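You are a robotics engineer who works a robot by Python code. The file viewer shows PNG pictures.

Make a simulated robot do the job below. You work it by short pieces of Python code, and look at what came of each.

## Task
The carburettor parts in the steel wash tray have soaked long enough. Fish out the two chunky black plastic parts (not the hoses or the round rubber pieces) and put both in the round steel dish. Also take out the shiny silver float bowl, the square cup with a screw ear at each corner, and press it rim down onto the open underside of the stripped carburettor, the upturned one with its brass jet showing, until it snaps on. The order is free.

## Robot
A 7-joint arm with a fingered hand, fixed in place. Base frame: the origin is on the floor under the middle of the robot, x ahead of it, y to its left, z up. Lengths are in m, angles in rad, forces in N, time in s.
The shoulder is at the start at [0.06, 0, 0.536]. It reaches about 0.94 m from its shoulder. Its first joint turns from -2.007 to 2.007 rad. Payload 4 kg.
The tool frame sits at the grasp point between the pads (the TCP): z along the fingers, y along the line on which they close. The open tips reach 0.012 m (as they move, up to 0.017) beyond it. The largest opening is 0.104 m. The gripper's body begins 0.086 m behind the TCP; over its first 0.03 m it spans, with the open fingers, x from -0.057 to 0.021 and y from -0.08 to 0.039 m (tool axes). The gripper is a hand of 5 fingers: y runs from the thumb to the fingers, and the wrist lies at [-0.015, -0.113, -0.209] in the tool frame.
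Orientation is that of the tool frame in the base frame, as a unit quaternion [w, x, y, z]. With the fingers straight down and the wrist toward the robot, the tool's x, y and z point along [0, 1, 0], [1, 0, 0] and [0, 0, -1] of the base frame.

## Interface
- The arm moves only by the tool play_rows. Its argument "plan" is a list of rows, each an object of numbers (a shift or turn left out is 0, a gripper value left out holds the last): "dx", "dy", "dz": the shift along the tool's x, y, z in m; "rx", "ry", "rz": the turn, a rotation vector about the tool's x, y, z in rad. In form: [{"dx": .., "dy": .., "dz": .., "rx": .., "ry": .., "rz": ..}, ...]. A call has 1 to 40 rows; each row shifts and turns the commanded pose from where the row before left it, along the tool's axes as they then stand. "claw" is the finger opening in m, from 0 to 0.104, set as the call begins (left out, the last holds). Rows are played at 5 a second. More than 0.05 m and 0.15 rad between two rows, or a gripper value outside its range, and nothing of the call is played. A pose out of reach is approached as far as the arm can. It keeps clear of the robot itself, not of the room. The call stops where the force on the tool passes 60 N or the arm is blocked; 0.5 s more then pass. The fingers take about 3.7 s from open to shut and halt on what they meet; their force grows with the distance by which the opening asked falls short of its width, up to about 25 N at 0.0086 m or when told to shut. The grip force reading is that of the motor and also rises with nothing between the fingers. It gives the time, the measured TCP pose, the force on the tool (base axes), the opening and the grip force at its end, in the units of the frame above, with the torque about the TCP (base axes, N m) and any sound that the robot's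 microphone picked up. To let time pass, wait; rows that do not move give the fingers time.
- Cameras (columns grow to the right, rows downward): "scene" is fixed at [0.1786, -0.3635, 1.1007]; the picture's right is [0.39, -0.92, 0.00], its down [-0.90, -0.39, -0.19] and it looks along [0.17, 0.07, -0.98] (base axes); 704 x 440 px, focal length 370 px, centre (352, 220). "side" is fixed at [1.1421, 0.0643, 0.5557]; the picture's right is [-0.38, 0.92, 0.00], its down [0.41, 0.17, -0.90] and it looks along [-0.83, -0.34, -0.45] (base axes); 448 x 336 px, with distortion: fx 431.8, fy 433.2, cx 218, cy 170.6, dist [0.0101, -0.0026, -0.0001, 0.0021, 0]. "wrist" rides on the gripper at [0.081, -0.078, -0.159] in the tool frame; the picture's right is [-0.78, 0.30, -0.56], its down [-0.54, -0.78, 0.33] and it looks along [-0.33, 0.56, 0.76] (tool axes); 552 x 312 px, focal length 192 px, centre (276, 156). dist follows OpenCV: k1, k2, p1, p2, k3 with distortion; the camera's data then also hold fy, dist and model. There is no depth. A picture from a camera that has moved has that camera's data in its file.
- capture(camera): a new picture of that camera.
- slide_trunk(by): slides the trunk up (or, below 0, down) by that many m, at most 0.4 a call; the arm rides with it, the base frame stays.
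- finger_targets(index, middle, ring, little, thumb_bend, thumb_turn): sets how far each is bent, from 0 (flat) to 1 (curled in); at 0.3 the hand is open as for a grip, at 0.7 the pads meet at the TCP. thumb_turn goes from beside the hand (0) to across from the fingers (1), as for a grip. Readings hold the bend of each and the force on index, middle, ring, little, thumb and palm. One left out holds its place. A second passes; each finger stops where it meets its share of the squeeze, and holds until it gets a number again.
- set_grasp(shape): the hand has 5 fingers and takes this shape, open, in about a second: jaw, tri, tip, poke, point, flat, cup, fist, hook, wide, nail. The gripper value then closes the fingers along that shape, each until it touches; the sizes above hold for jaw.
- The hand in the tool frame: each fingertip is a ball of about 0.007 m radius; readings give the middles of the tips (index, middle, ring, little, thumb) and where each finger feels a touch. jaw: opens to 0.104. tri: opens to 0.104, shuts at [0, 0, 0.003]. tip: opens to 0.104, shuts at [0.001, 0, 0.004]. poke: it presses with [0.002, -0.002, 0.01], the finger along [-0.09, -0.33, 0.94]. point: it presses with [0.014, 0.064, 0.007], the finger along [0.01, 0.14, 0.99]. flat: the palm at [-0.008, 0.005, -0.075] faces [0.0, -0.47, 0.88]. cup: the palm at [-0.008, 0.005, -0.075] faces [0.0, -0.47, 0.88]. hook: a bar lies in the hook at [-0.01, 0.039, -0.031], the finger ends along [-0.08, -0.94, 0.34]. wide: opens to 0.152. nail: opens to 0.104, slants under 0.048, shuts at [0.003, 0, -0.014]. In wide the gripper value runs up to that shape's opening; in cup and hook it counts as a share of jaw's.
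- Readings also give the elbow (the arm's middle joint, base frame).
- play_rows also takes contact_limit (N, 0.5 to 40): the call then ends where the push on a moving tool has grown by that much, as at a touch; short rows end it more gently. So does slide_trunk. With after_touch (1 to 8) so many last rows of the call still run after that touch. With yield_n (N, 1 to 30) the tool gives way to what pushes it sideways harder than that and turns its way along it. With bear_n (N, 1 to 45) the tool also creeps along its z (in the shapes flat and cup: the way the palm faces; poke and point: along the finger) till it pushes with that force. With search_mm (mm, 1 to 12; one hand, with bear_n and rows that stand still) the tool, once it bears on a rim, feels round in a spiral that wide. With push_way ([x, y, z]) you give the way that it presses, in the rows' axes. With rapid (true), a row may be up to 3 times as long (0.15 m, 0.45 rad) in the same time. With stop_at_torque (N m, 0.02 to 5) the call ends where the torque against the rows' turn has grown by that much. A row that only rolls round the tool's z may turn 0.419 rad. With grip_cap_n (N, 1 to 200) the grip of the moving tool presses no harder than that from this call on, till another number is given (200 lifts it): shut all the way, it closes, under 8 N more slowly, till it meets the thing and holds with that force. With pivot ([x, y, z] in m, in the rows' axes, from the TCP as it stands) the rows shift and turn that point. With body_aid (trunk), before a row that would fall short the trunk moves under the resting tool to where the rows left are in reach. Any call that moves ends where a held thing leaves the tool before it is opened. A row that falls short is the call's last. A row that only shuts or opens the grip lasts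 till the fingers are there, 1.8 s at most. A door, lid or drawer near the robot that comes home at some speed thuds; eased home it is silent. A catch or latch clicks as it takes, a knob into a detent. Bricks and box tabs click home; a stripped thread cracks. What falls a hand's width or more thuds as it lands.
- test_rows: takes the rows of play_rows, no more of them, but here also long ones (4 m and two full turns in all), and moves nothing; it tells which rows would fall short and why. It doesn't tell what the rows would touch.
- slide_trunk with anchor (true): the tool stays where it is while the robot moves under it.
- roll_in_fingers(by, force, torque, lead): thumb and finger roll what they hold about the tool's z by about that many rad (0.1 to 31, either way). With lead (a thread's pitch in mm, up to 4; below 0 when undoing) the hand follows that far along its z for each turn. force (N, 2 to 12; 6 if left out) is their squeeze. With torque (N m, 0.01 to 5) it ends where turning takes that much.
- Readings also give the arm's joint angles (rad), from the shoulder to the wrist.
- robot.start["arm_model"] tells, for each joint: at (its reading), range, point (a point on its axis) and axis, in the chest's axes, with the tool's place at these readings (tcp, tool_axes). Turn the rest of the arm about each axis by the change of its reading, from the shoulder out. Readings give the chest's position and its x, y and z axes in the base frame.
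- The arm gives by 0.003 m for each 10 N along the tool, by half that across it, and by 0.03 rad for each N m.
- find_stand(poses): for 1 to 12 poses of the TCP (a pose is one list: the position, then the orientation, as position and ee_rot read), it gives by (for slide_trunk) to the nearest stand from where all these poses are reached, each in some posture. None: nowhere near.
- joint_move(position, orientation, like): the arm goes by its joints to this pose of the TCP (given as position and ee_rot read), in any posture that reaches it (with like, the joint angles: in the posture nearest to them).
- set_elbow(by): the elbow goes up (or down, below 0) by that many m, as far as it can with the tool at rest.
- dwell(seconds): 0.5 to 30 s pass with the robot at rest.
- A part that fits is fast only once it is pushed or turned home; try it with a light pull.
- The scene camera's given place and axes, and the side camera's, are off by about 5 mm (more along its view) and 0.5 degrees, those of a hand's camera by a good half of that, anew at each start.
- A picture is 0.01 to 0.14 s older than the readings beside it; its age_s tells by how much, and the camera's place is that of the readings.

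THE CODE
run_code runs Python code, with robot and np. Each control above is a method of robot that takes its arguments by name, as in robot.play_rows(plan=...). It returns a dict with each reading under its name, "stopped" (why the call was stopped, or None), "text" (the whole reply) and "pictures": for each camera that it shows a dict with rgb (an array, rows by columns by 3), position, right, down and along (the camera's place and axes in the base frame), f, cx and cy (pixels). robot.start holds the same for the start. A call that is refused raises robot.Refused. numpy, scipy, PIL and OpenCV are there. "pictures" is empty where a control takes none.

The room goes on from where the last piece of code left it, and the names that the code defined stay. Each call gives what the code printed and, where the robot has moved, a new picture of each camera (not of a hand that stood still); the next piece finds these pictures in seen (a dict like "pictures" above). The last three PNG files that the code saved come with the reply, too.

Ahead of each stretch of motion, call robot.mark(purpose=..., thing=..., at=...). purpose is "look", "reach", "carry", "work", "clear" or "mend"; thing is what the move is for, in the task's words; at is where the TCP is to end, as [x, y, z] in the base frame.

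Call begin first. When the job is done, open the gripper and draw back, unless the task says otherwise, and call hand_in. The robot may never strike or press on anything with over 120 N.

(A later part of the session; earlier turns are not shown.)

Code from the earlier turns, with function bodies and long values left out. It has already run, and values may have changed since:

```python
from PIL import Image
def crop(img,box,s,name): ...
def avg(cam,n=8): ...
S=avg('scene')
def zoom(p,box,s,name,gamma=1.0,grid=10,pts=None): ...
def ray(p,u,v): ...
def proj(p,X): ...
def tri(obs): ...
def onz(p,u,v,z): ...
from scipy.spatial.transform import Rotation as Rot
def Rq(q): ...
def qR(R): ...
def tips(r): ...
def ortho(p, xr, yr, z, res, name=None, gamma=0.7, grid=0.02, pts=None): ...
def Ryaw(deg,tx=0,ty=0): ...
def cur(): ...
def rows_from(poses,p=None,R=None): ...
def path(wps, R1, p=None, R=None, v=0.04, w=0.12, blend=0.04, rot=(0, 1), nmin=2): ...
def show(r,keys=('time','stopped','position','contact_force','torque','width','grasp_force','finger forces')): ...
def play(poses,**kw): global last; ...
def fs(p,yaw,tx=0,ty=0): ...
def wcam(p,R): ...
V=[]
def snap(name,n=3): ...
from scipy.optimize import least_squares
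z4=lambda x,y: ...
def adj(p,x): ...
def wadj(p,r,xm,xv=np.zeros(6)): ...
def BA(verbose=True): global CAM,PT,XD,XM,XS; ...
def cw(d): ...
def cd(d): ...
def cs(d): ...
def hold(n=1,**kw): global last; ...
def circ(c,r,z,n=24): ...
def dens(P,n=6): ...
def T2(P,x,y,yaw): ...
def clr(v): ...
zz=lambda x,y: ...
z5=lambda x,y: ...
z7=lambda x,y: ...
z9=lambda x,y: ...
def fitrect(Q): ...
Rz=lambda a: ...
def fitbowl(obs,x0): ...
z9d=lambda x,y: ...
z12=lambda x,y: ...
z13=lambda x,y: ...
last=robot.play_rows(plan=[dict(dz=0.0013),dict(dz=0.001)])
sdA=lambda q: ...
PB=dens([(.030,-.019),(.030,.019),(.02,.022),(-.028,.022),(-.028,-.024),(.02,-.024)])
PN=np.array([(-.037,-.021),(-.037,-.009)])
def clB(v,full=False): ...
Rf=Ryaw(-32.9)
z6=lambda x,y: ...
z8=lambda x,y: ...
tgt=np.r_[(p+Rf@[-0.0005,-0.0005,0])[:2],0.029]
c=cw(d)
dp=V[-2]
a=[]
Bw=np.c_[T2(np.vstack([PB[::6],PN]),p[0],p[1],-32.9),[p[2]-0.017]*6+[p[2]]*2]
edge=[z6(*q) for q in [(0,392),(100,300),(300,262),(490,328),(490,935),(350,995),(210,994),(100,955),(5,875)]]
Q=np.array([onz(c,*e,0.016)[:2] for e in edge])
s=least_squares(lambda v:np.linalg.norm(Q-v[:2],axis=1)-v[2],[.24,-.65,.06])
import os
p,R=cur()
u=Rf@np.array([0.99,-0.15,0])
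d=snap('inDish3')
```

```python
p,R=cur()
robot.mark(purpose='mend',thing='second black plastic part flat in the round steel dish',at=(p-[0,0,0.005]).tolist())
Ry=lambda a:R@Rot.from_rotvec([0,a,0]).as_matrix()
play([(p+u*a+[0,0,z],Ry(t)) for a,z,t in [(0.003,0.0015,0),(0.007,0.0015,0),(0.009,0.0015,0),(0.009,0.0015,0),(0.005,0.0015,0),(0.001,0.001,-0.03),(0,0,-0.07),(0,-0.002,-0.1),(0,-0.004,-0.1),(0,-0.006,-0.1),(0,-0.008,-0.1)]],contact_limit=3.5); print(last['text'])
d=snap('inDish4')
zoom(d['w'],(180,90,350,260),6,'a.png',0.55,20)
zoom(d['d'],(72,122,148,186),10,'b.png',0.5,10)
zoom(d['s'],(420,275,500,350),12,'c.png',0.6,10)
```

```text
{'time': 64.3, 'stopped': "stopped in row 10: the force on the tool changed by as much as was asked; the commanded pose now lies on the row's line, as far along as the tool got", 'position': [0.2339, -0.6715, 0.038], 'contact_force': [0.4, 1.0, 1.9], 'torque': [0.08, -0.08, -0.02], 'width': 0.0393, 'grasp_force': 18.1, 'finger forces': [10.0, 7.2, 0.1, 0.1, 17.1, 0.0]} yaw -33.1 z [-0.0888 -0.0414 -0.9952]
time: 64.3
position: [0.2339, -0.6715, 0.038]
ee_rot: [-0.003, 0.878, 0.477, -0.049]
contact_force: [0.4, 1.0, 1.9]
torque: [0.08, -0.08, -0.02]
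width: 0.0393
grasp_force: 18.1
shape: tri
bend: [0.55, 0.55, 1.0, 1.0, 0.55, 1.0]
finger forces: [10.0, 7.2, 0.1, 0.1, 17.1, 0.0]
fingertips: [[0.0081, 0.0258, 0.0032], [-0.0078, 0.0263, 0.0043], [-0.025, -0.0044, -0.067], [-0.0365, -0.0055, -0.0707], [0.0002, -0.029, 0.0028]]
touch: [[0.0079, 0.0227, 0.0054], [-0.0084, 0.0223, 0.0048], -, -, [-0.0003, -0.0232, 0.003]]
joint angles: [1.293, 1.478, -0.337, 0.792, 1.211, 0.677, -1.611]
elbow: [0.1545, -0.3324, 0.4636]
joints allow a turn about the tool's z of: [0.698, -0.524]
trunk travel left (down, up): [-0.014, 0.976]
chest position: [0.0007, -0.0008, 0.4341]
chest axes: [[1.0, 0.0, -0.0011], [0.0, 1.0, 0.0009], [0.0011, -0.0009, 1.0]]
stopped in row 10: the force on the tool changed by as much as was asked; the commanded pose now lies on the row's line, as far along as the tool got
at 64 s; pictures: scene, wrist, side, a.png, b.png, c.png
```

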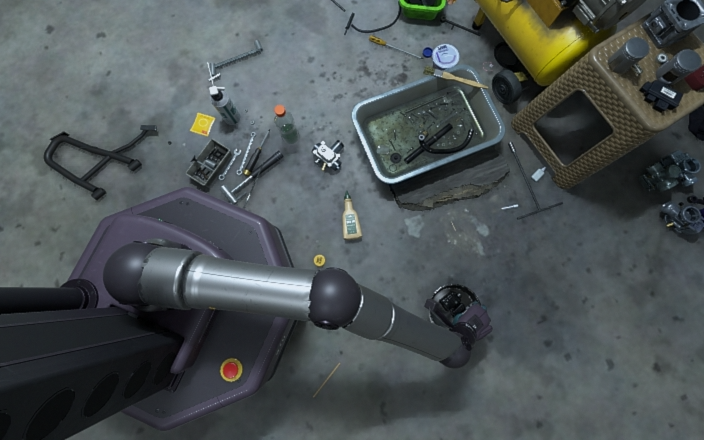

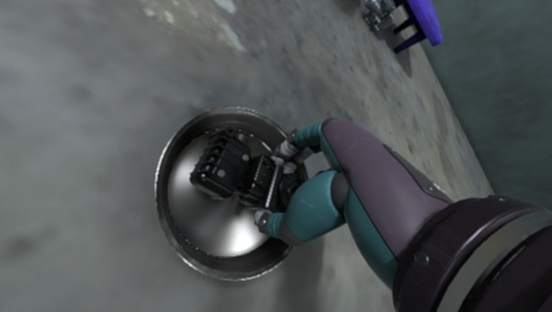

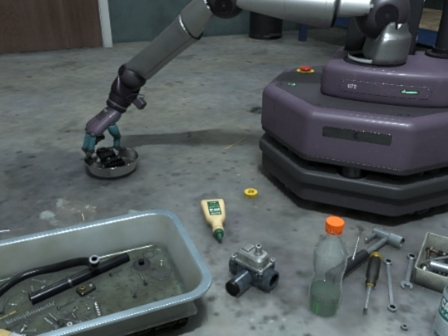

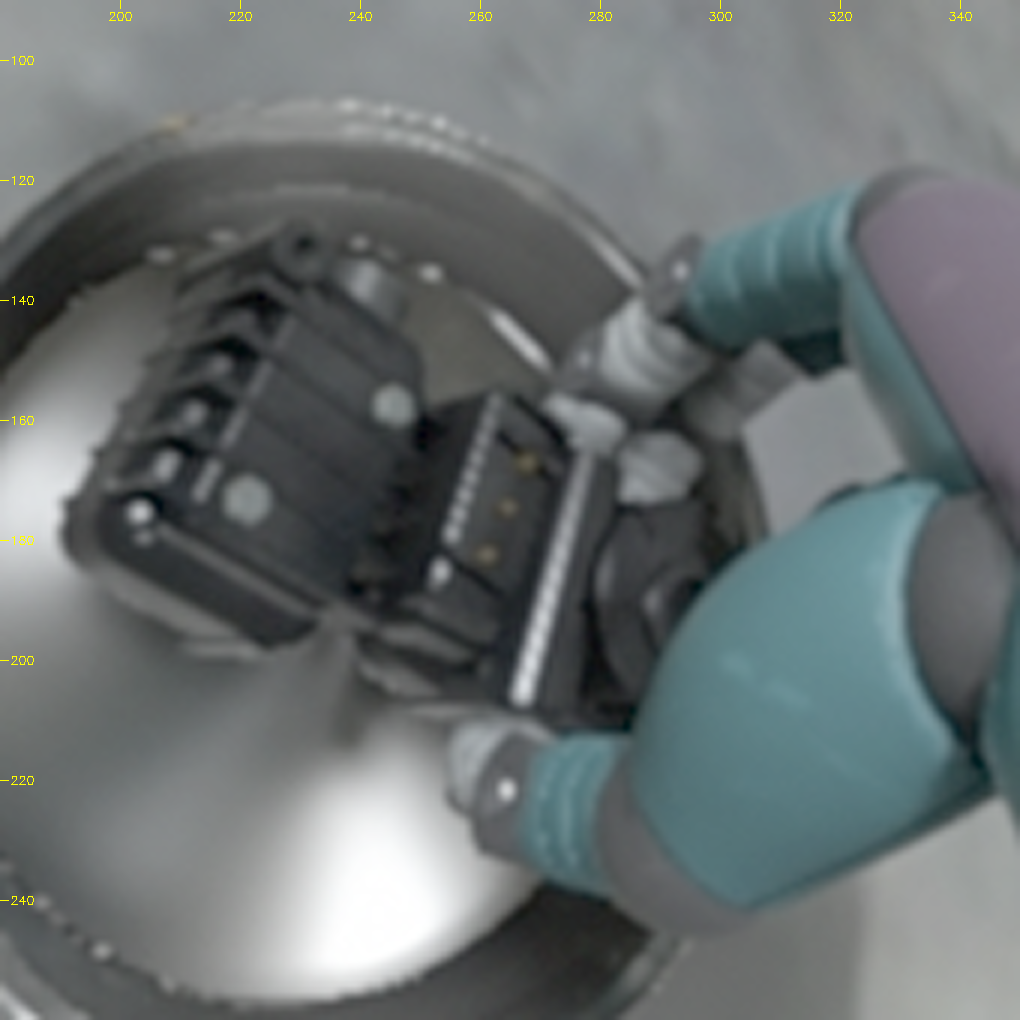

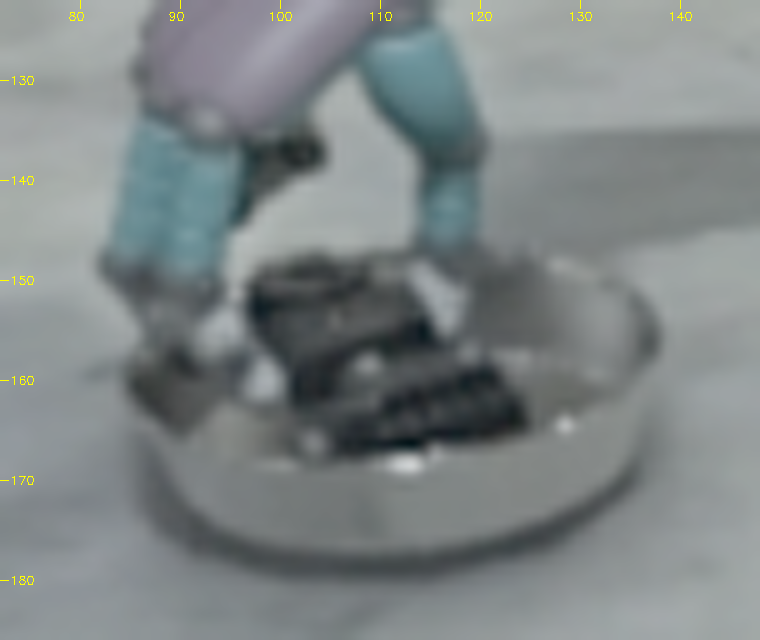

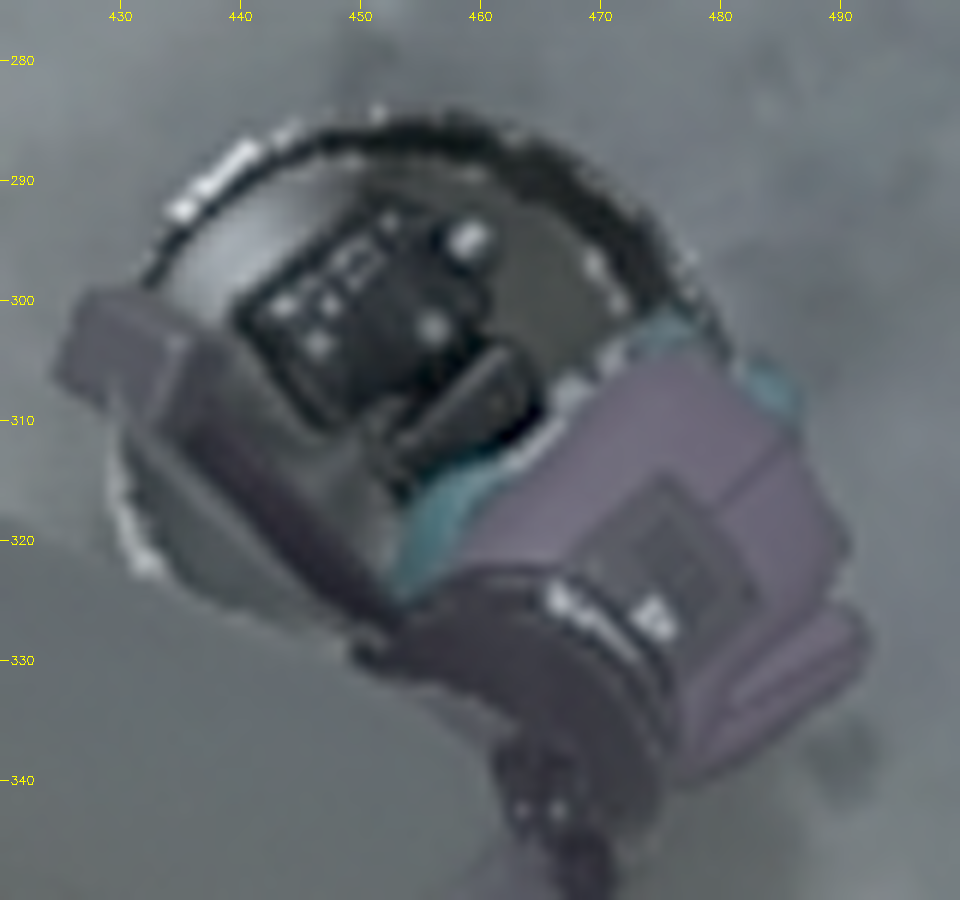

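```python
print([ (i,v['name']) for i,v in enumerate(V)])
a=[ortho(c,(0.60,0.71),(-0.40,-0.29),0.035,0.00025,grid=0.01,gamma=0.45) for c in (CAM['S'],cs(d),CAM[3],CAM[2],CAM[1],CAM[7])]
Image.fromarray(np.vstack([np.hstack(a[:3]),np.hstack(a[3:])])).save('a.png')
a=[]
for v in V[-4:]:
    q=dict(v['w']); q['rgb']=np.clip(q['f64']*3,0,255); zoom(q,(205,135,285,215),8,'b.png',0.7,10); a.append(np.array(Image.open('b.png')))
Image.fromarray(np.vstack([np.hstack(a[:2]),np.hstack(a[2:])])).save('b.png')
a=[ortho(cs(v),(0.20,0.31),(-0.69,-0.58),0.025,0.00025,grid=0.01,gamma=0.45) for v in (V[8],V[-4],V[-1])]
Image.fromarray(np.hstack(a)).save('c.png')
```

```text
[(0, 'start'), (1, 'mid'), (2, 'overA'), (3, 'overA2'), (4, 'atA'), (5, 'overDish'), (6, 'inDish'), (7, 'overBowl'), (8, 'atBowl'), (9, 'gripBowl'), (10, 'nearCarb'), (11, 'hover'), (12, 'touch'), (13, 'pressed'), (14, 'pulled'), (15, 'overB'), (16, 'atB'), (17, 'overDish2'), (18, 'inDish2'), (19, 'inDish3'), (20, 'inDish4')]
at 64 s; pictures: a.png, b.png, c.png
```

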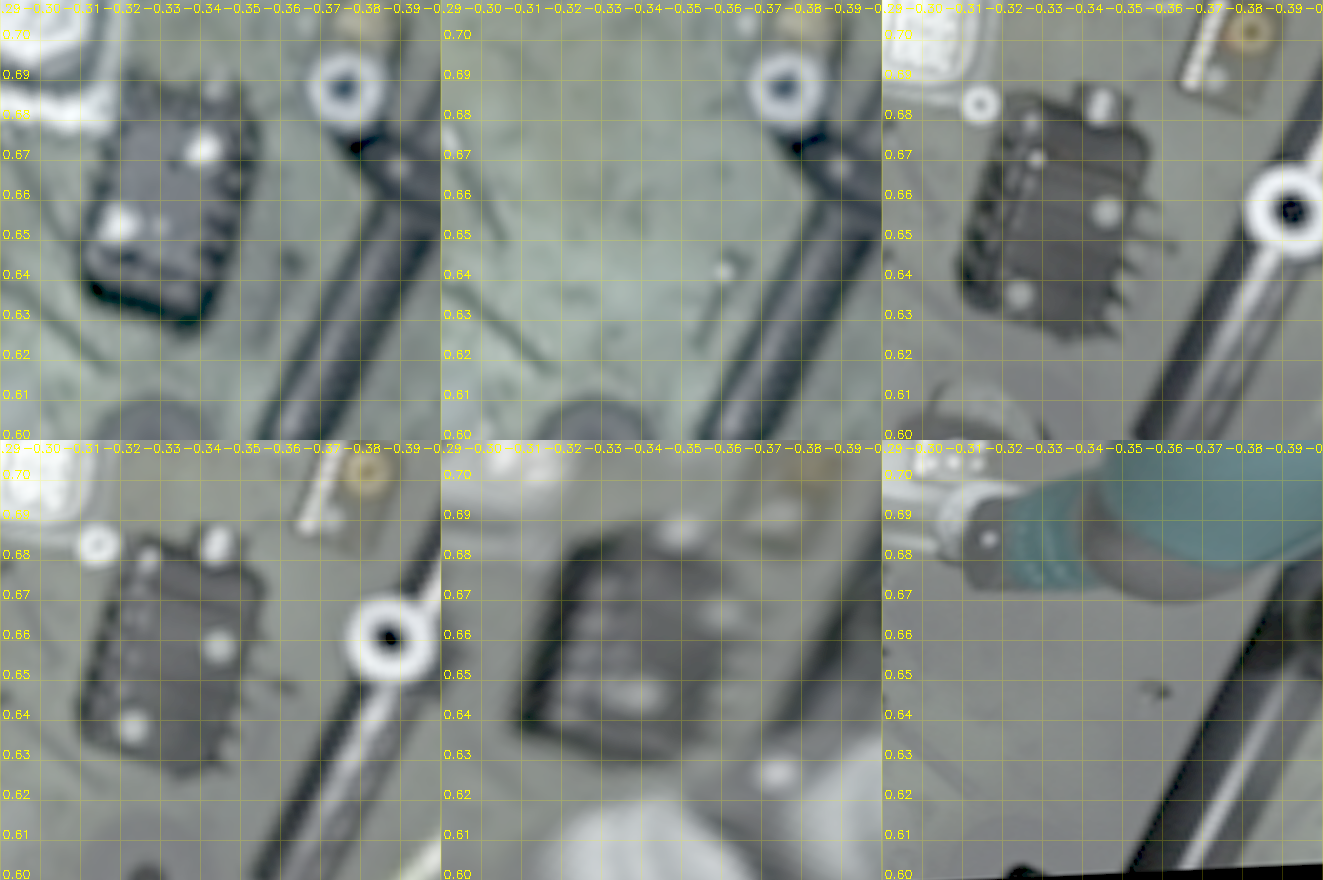

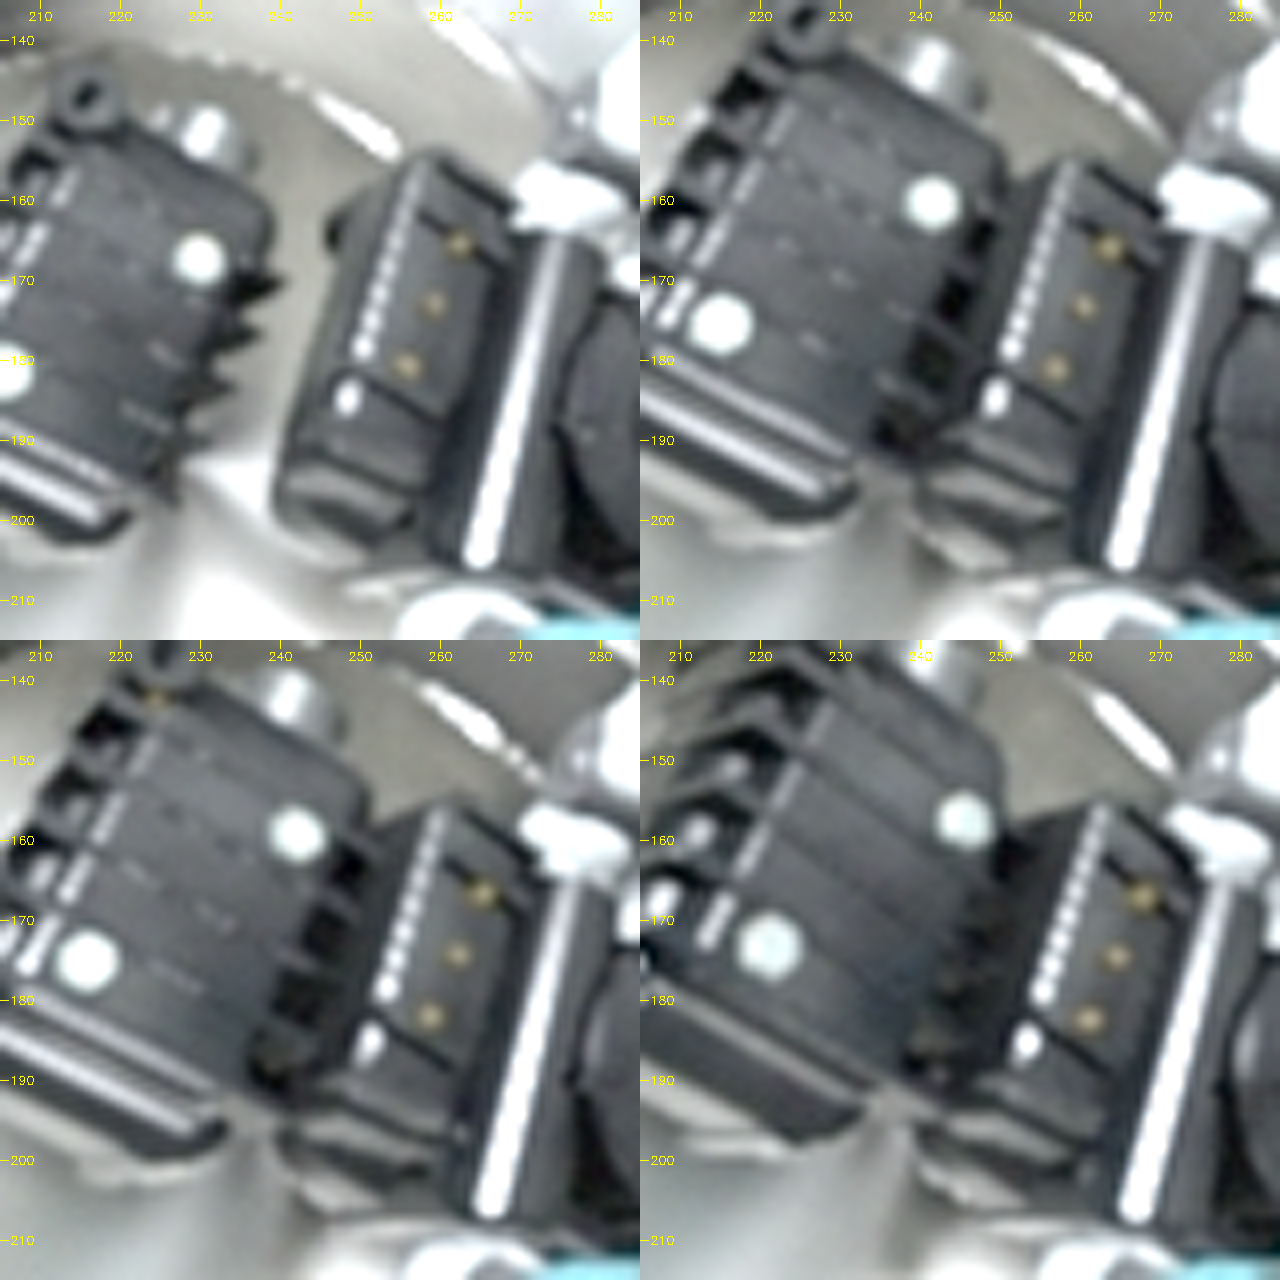

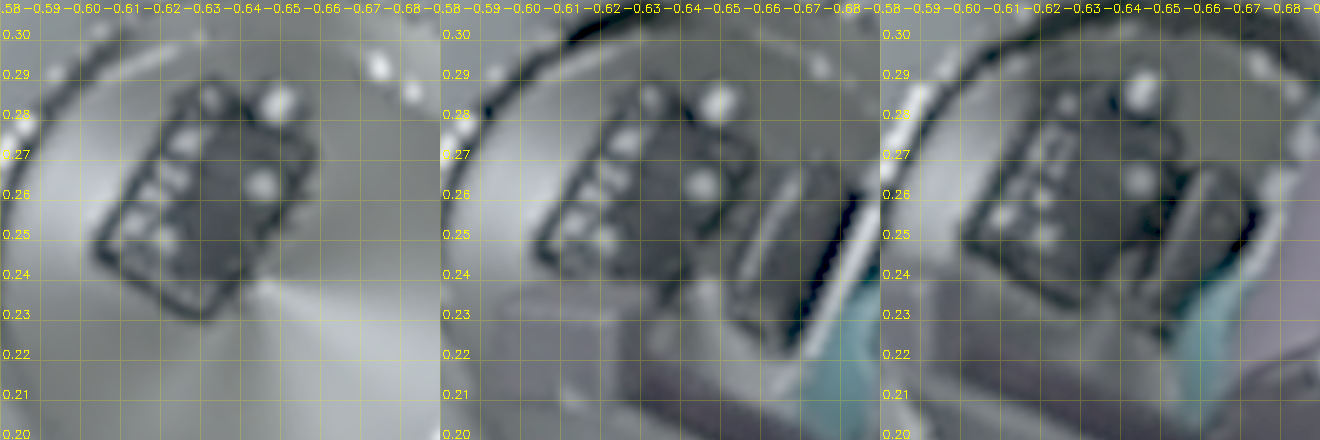

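```python
p,R=cur()
play([(p+[0,0,z],R) for z in (0.003,0.008,0.012)]); print([l for l in last['text'].split('\n') if 'heard' in l])
d=snap('raised'); c=cw(d)
q=dict(d['w']); q['rgb']=np.clip(q['f64']*2,0,255); zoom(q,(180,90,350,260),6,'a.png',0.7,20)
zoom(d['d'],(72,122,148,186),10,'b.png',0.5,10)
a=[ortho(cs(v),(0.20,0.31),(-0.69,-0.58),0.025,0.00025,grid=0.01,gamma=0.45) for v in (V[8],V[-2],V[-1])]
Image.fromarray(np.hstack(a)).save('c.png')
```

```text
{'time': 65.2, 'stopped': None, 'position': [0.234, -0.6716, 0.0498], 'contact_force': [-0.3, 0.6, 0.0], 'torque': [0.03, 0.01, 0.01], 'width': 0.0393, 'grasp_force': 17.8, 'finger forces': [8.6, 8.2, 0.0, 0.1, 16.9, 0.0]} yaw -33.1 z [-0.0941 -0.0444 -0.9946]
[]
at 65 s; pictures: scene, wrist, side, a.png, b.png, c.png
```

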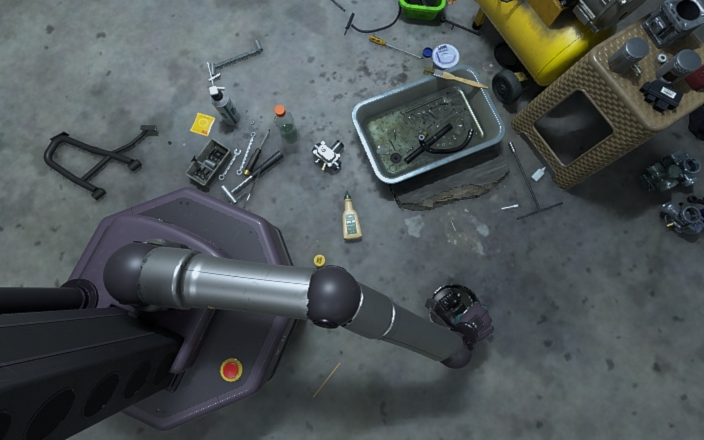

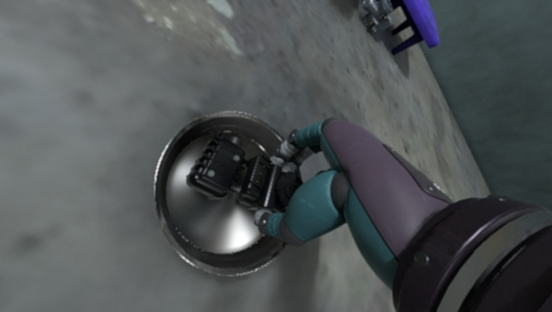

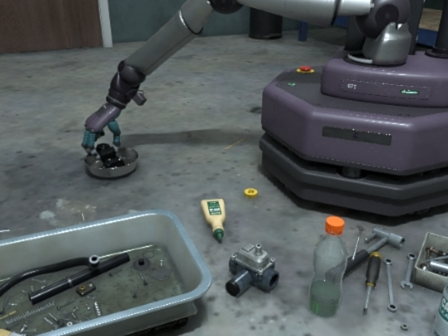

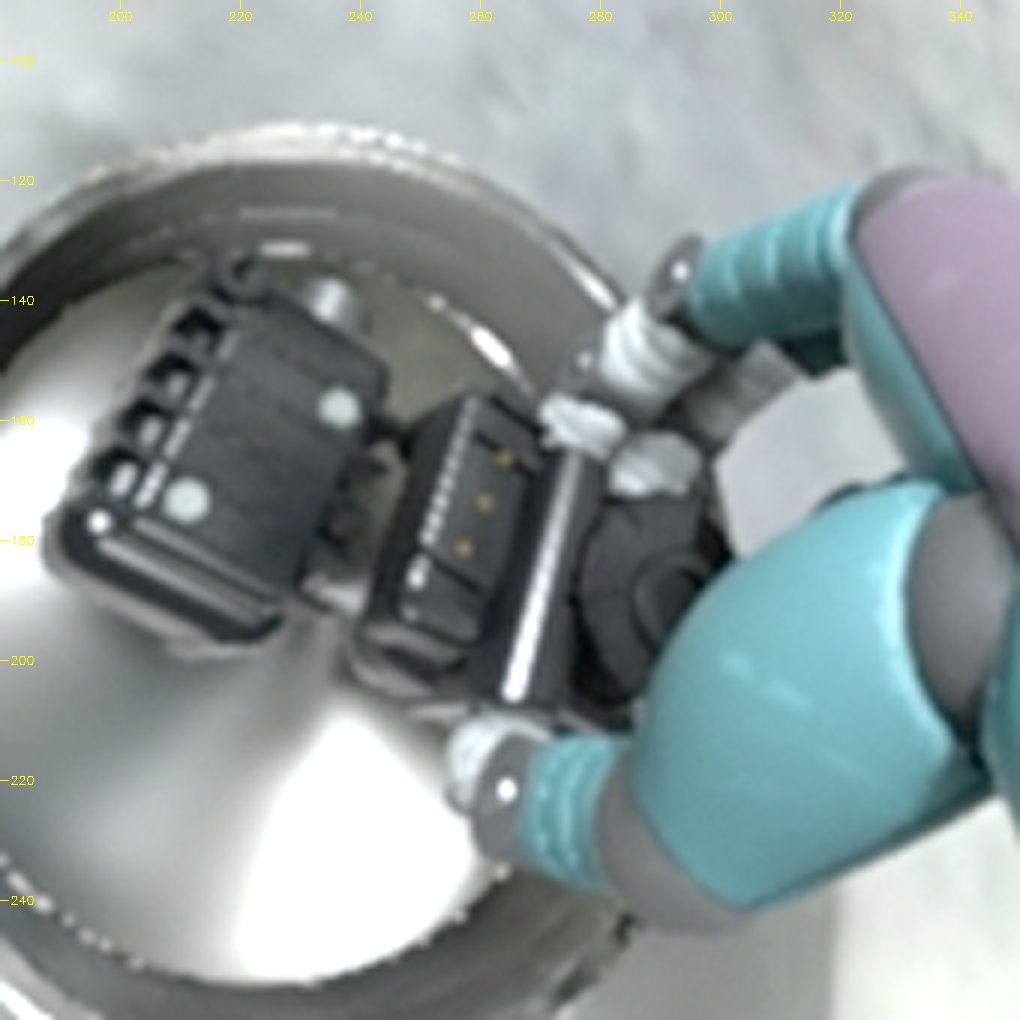

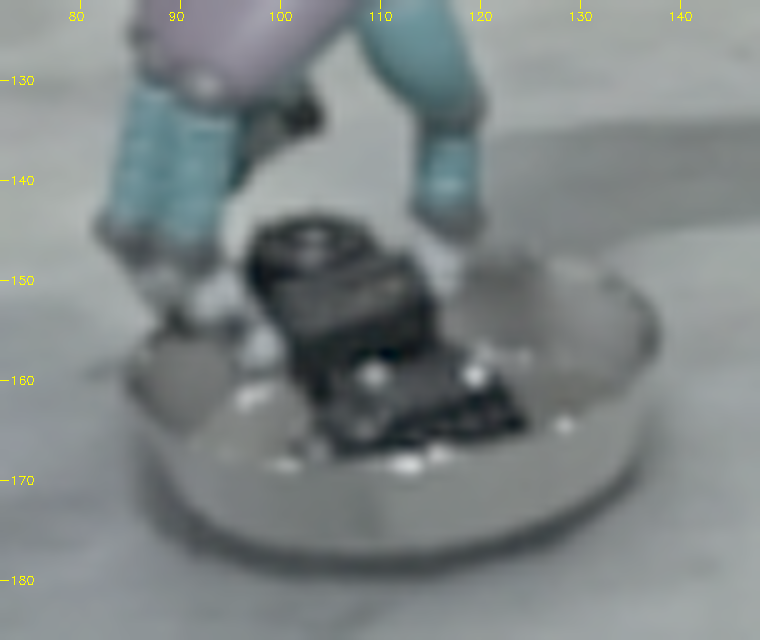

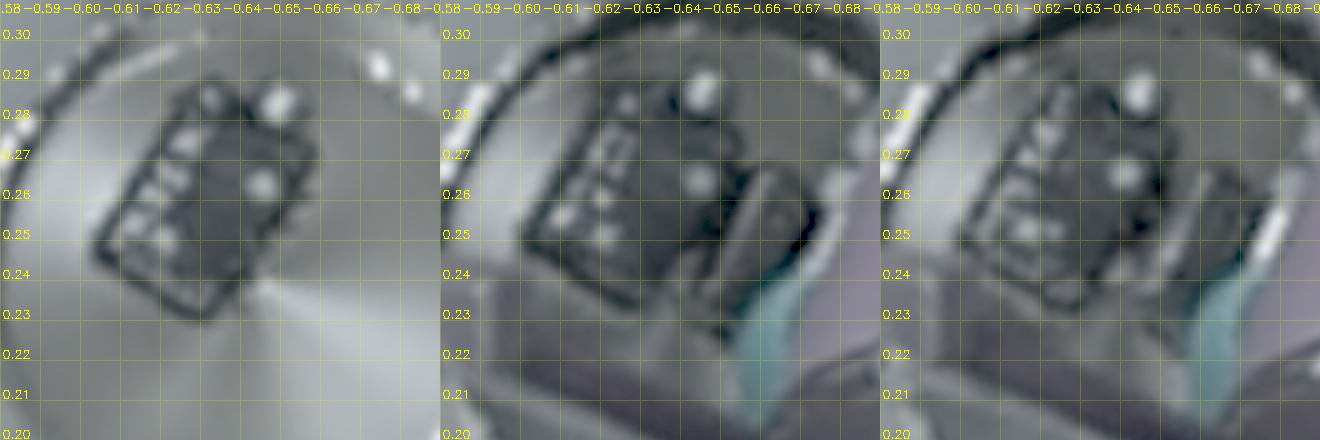

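```python
p,R=cur()
for z in (0.028,0.036):
    print(z,[Rf.T@(onz(c,*z6(*uv),z)-p) for uv in [(390,470),(362,562)]])
print('rib',Rf.T@(onz(c,*z6(398,425),0.042)-p))
print('B bottom',[Rf.T@(onz(c,*z6(*uv),0.031)-p) for uv in [(402,465),(376,555),(358,625)]])
edge=[z6(*q) for q in [(0,375),(100,292),(440,305),(490,345),(500,872),(400,955),(280,983),(150,968),(50,912)]]
Q=np.array([onz(c,*e,0.016)[:2] for e in edge]); s=least_squares(lambda v:np.linalg.norm(Q-v[:2],axis=1)-v[2],[.24,-.65,.06]); print(s.x,Rf.T@(np.r_[s.x[:2],0]-p))
q=dict(d['w']); q['rgb']=np.clip(q['f64']*3,0,255); zoom(q,(220,145,270,205),16,'a.png',0.7,10)
```

```text
0.028 [array([0.0283, 0.0119, 0.0218]), array([ 0.0254, -0.005 ,  0.0218])]
0.036 [array([0.0312, 0.0082, 0.0138]), array([ 0.0285, -0.0079,  0.0138])]
rib [0.0357 0.0128 0.0078]
B bottom [array([0.0278, 0.0125, 0.0188]), array([ 0.0249, -0.0038,  0.0188]), array([ 0.0224, -0.0154,  0.0188])]
[ 0.2405 -0.6455  0.0621] [ 0.0254 -0.0087  0.0498]
at 65 s; pictures: a.png
```

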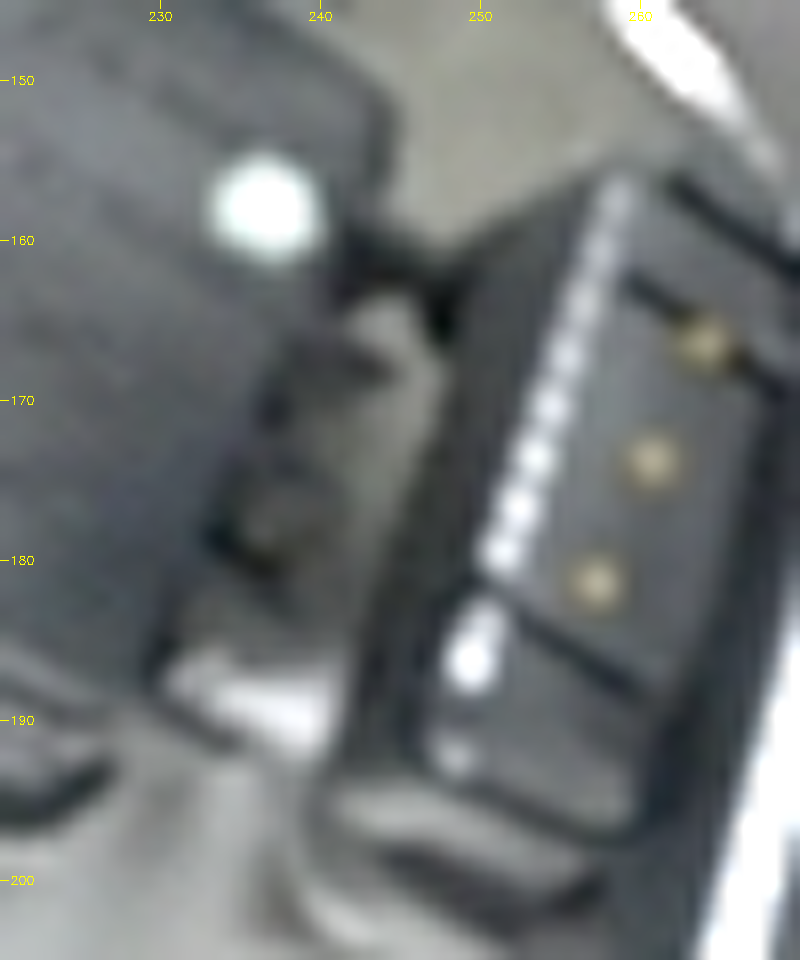

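```python
p,R=cur()
robot.mark(purpose='carry',thing='second black plastic part down into the round steel dish',at=[float(p[0]),float(p[1]),0.033])
Ry=lambda a:R@Rot.from_rotvec([0,a,0]).as_matrix()
play([(p+u*a+[0,0,z],Ry(t)) for a,z,t in [(-0.001,-0.002,0.025),(-0.001,-0.005,0.05),(-0.001,-0.008,0.075),(-0.001,-0.011,0.095),(-0.001,-0.0135,0.095),(-0.001,-0.016,0.095),(-0.001,-0.018,0.095),(-0.001,-0.020,0.095)]],contact_limit=3); print(last['text'])
d=snap('inDish5'); c=cw(d)
q=dict(d['w']); q['rgb']=np.clip(q['f64']*2,0,255); zoom(q,(180,90,350,260),6,'a.png',0.7,20)
zoom(d['d'],(72,122,148,186),10,'b.png',0.5,10)
```

```text
{'time': 67.6, 'stopped': "stopped in row 8: the force on the tool changed by as much as was asked; the commanded pose now lies on the row's line, as far along as the tool got", 'position': [0.2359, -0.6728, 0.0303], 'contact_force': [0.7, 2.7, 0.9], 'torque': [-0.02, 0.03, -0.05], 'width': 0.0393, 'grasp_force': 18.3, 'finger forces': [8.3, 10.5, 0.0, 0.0, 16.9, 0.0]} yaw -32.9 z [-0.044   0.0307 -0.9986]
time: 67.6
position: [0.2359, -0.6728, 0.0303]
ee_rot: [-0.024, 0.878, 0.478, -0.012]
contact_force: [0.7, 2.7, 0.9]
torque: [-0.02, 0.03, -0.05]
width: 0.0393
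grasp_force: 18.3
shape: tri
bend: [0.55, 0.56, 1.0, 1.0, 0.55, 1.0]
finger forces: [8.3, 10.5, 0.0, 0.0, 16.9, 0.0]
fingertips: [[0.008, 0.0261, 0.0035], [-0.008, 0.0261, 0.0027], [-0.025, -0.0044, -0.067], [-0.0365, -0.0055, -0.0707], [0.0012, -0.0289, 0.0023]]
touch: [[0.0077, 0.022, 0.0044], [-0.0081, 0.0215, 0.003], -, -, [-0.0004, -0.0243, 0.0038]]
joint angles: [1.325, 1.545, -0.354, 0.663, 1.168, 0.785, -1.494]
elbow: [0.1468, -0.3381, 0.441]
joints allow a turn about the tool's z of: [1.92, -0.349]
trunk travel left (down, up): [-0.014, 0.976]
chest position: [0.0007, -0.0008, 0.4341]
chest axes: [[1.0, 0.0, -0.0011], [0.0, 1.0, 0.001], [0.0011, -0.001, 1.0]]
stopped in row 8: the force on the tool changed by as much as was asked; the commanded pose now lies on the row's line, as far along as the tool got
at 68 s; pictures: scene, wrist, side, a.png, b.png
```

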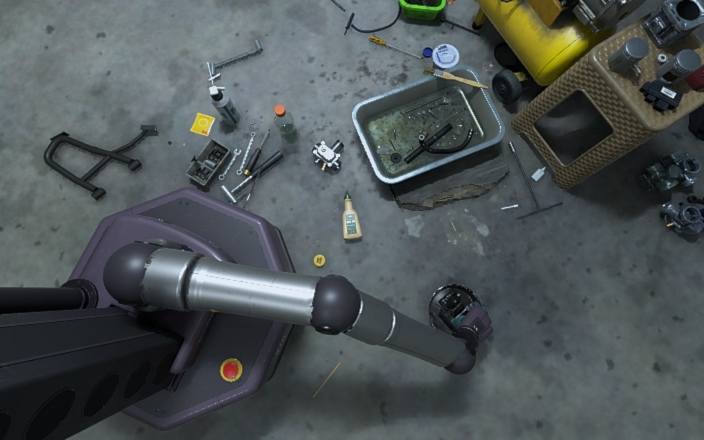

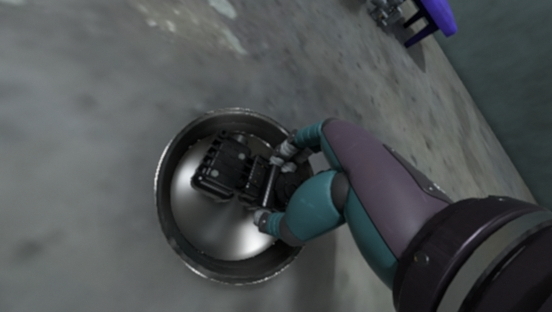

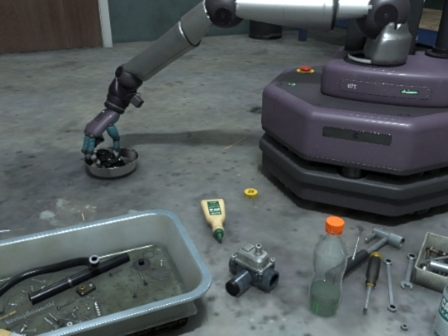

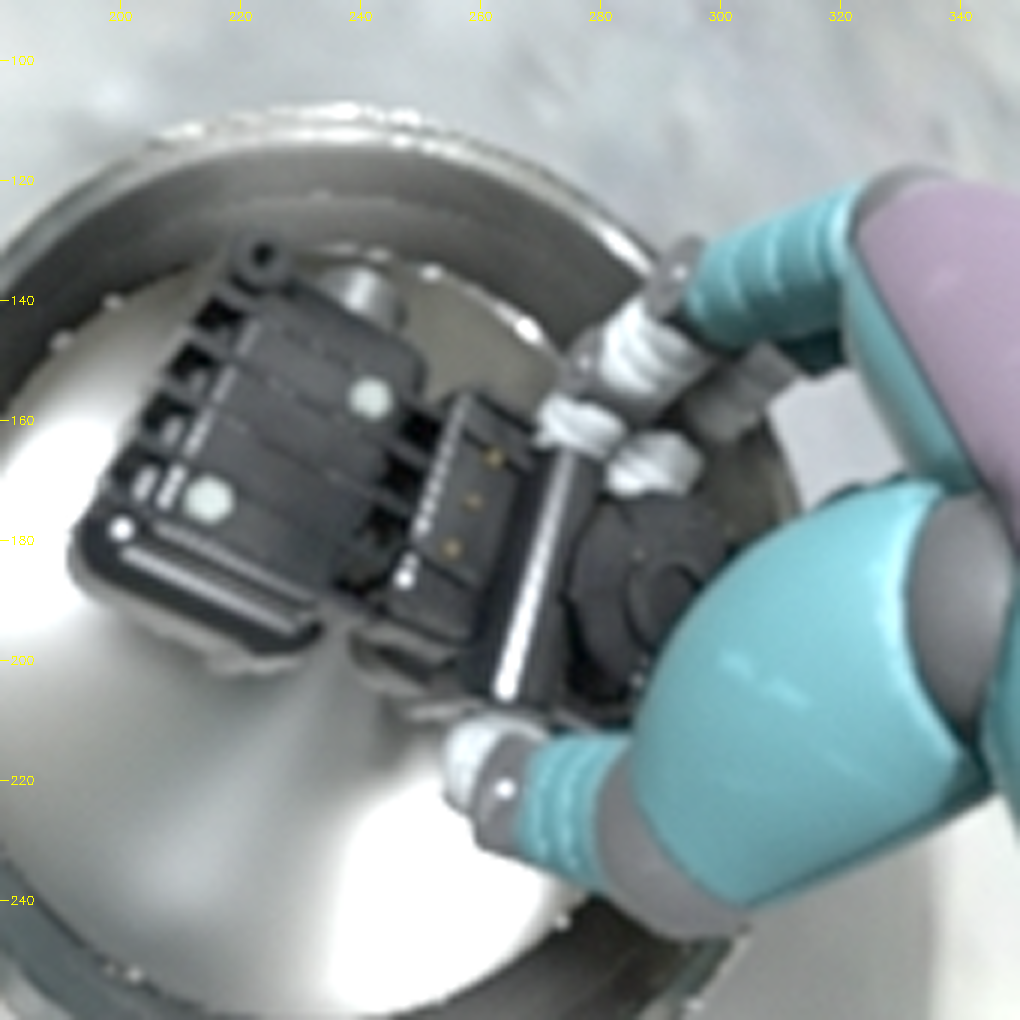

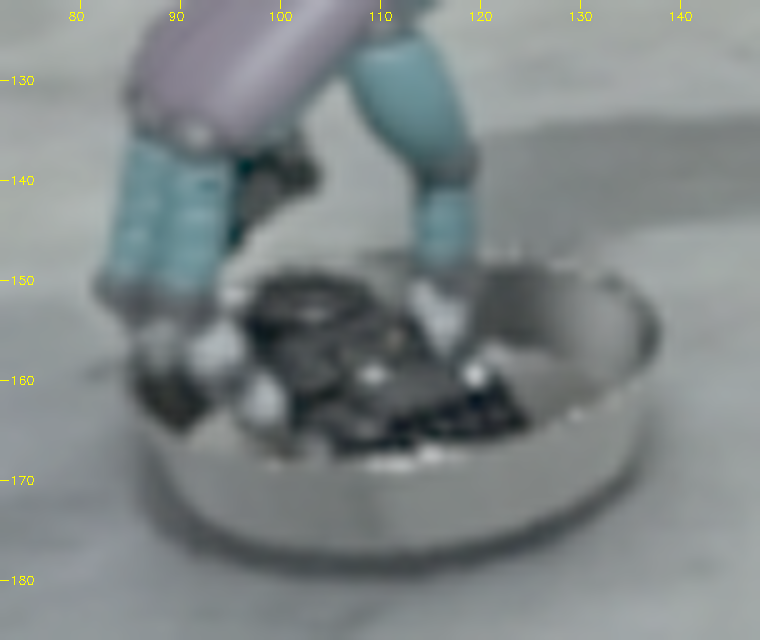

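```python
p,R=cur(); end=np.array([0.20,-0.64,0.22])
robot.mark(purpose='clear',thing='second black plastic part',at=end.tolist())
hold(1,claw=0.050); print([l for l in last['text'].split('\n') if 'heard' in l or 'touch' in l])
if max(last['finger forces'])<1.5:
    play([(p+[0,0,z],R) for z in (0.005,0.015,0.03,0.05)])
    play(path([end],R,v=0.03),claw=0.085); print([l for l in last['text'].split('\n') if 'heard' in l])
d=snap('end',5)
a=[]
for cam,box in (('s',(420,275,500,350)),('d',(72,122,152,197))):
    zoom(d[cam],box,9,'a.png',0.55,10); a.append(np.array(Image.open('a.png')))
b=[]
for cam,box in (('s',(288,118,368,193)),('d',(213,230,293,305))):
    zoom(d[cam],box,9,'a.png',0.8,10); b.append(np.array(Image.open('a.png')))
Image.fromarray(np.vstack([np.hstack(a),np.hstack(b)])).save('a.png')
zoom(d['w'],(170,110,320,250),6,'b.png',0.55,20)
df=np.abs(d['s']['f64']-S['f64']).max(2); Image.fromarray(np.clip(df*4,0,255).astype(np.uint8)).resize((1408,880)).save('c.png')
```

```text
{'time': 69.1, 'stopped': None, 'position': [0.2346, -0.6728, 0.0312], 'contact_force': [-1.1, 1.4, 0.5], 'torque': [-0.05, 0.0, 0.01], 'width': 0.0512, 'grasp_force': 0.1, 'finger forces': [0.0, 2.3, 0.1, 0.0, 0.1, 0.1]} yaw -32.7 z [-0.0441  0.0306 -0.9986]
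['touch: [-, [-0.0105, 0.0539, -0.012], -, -, -]']
at 69 s; pictures: scene, wrist, side, a.png, b.png, c.png
```

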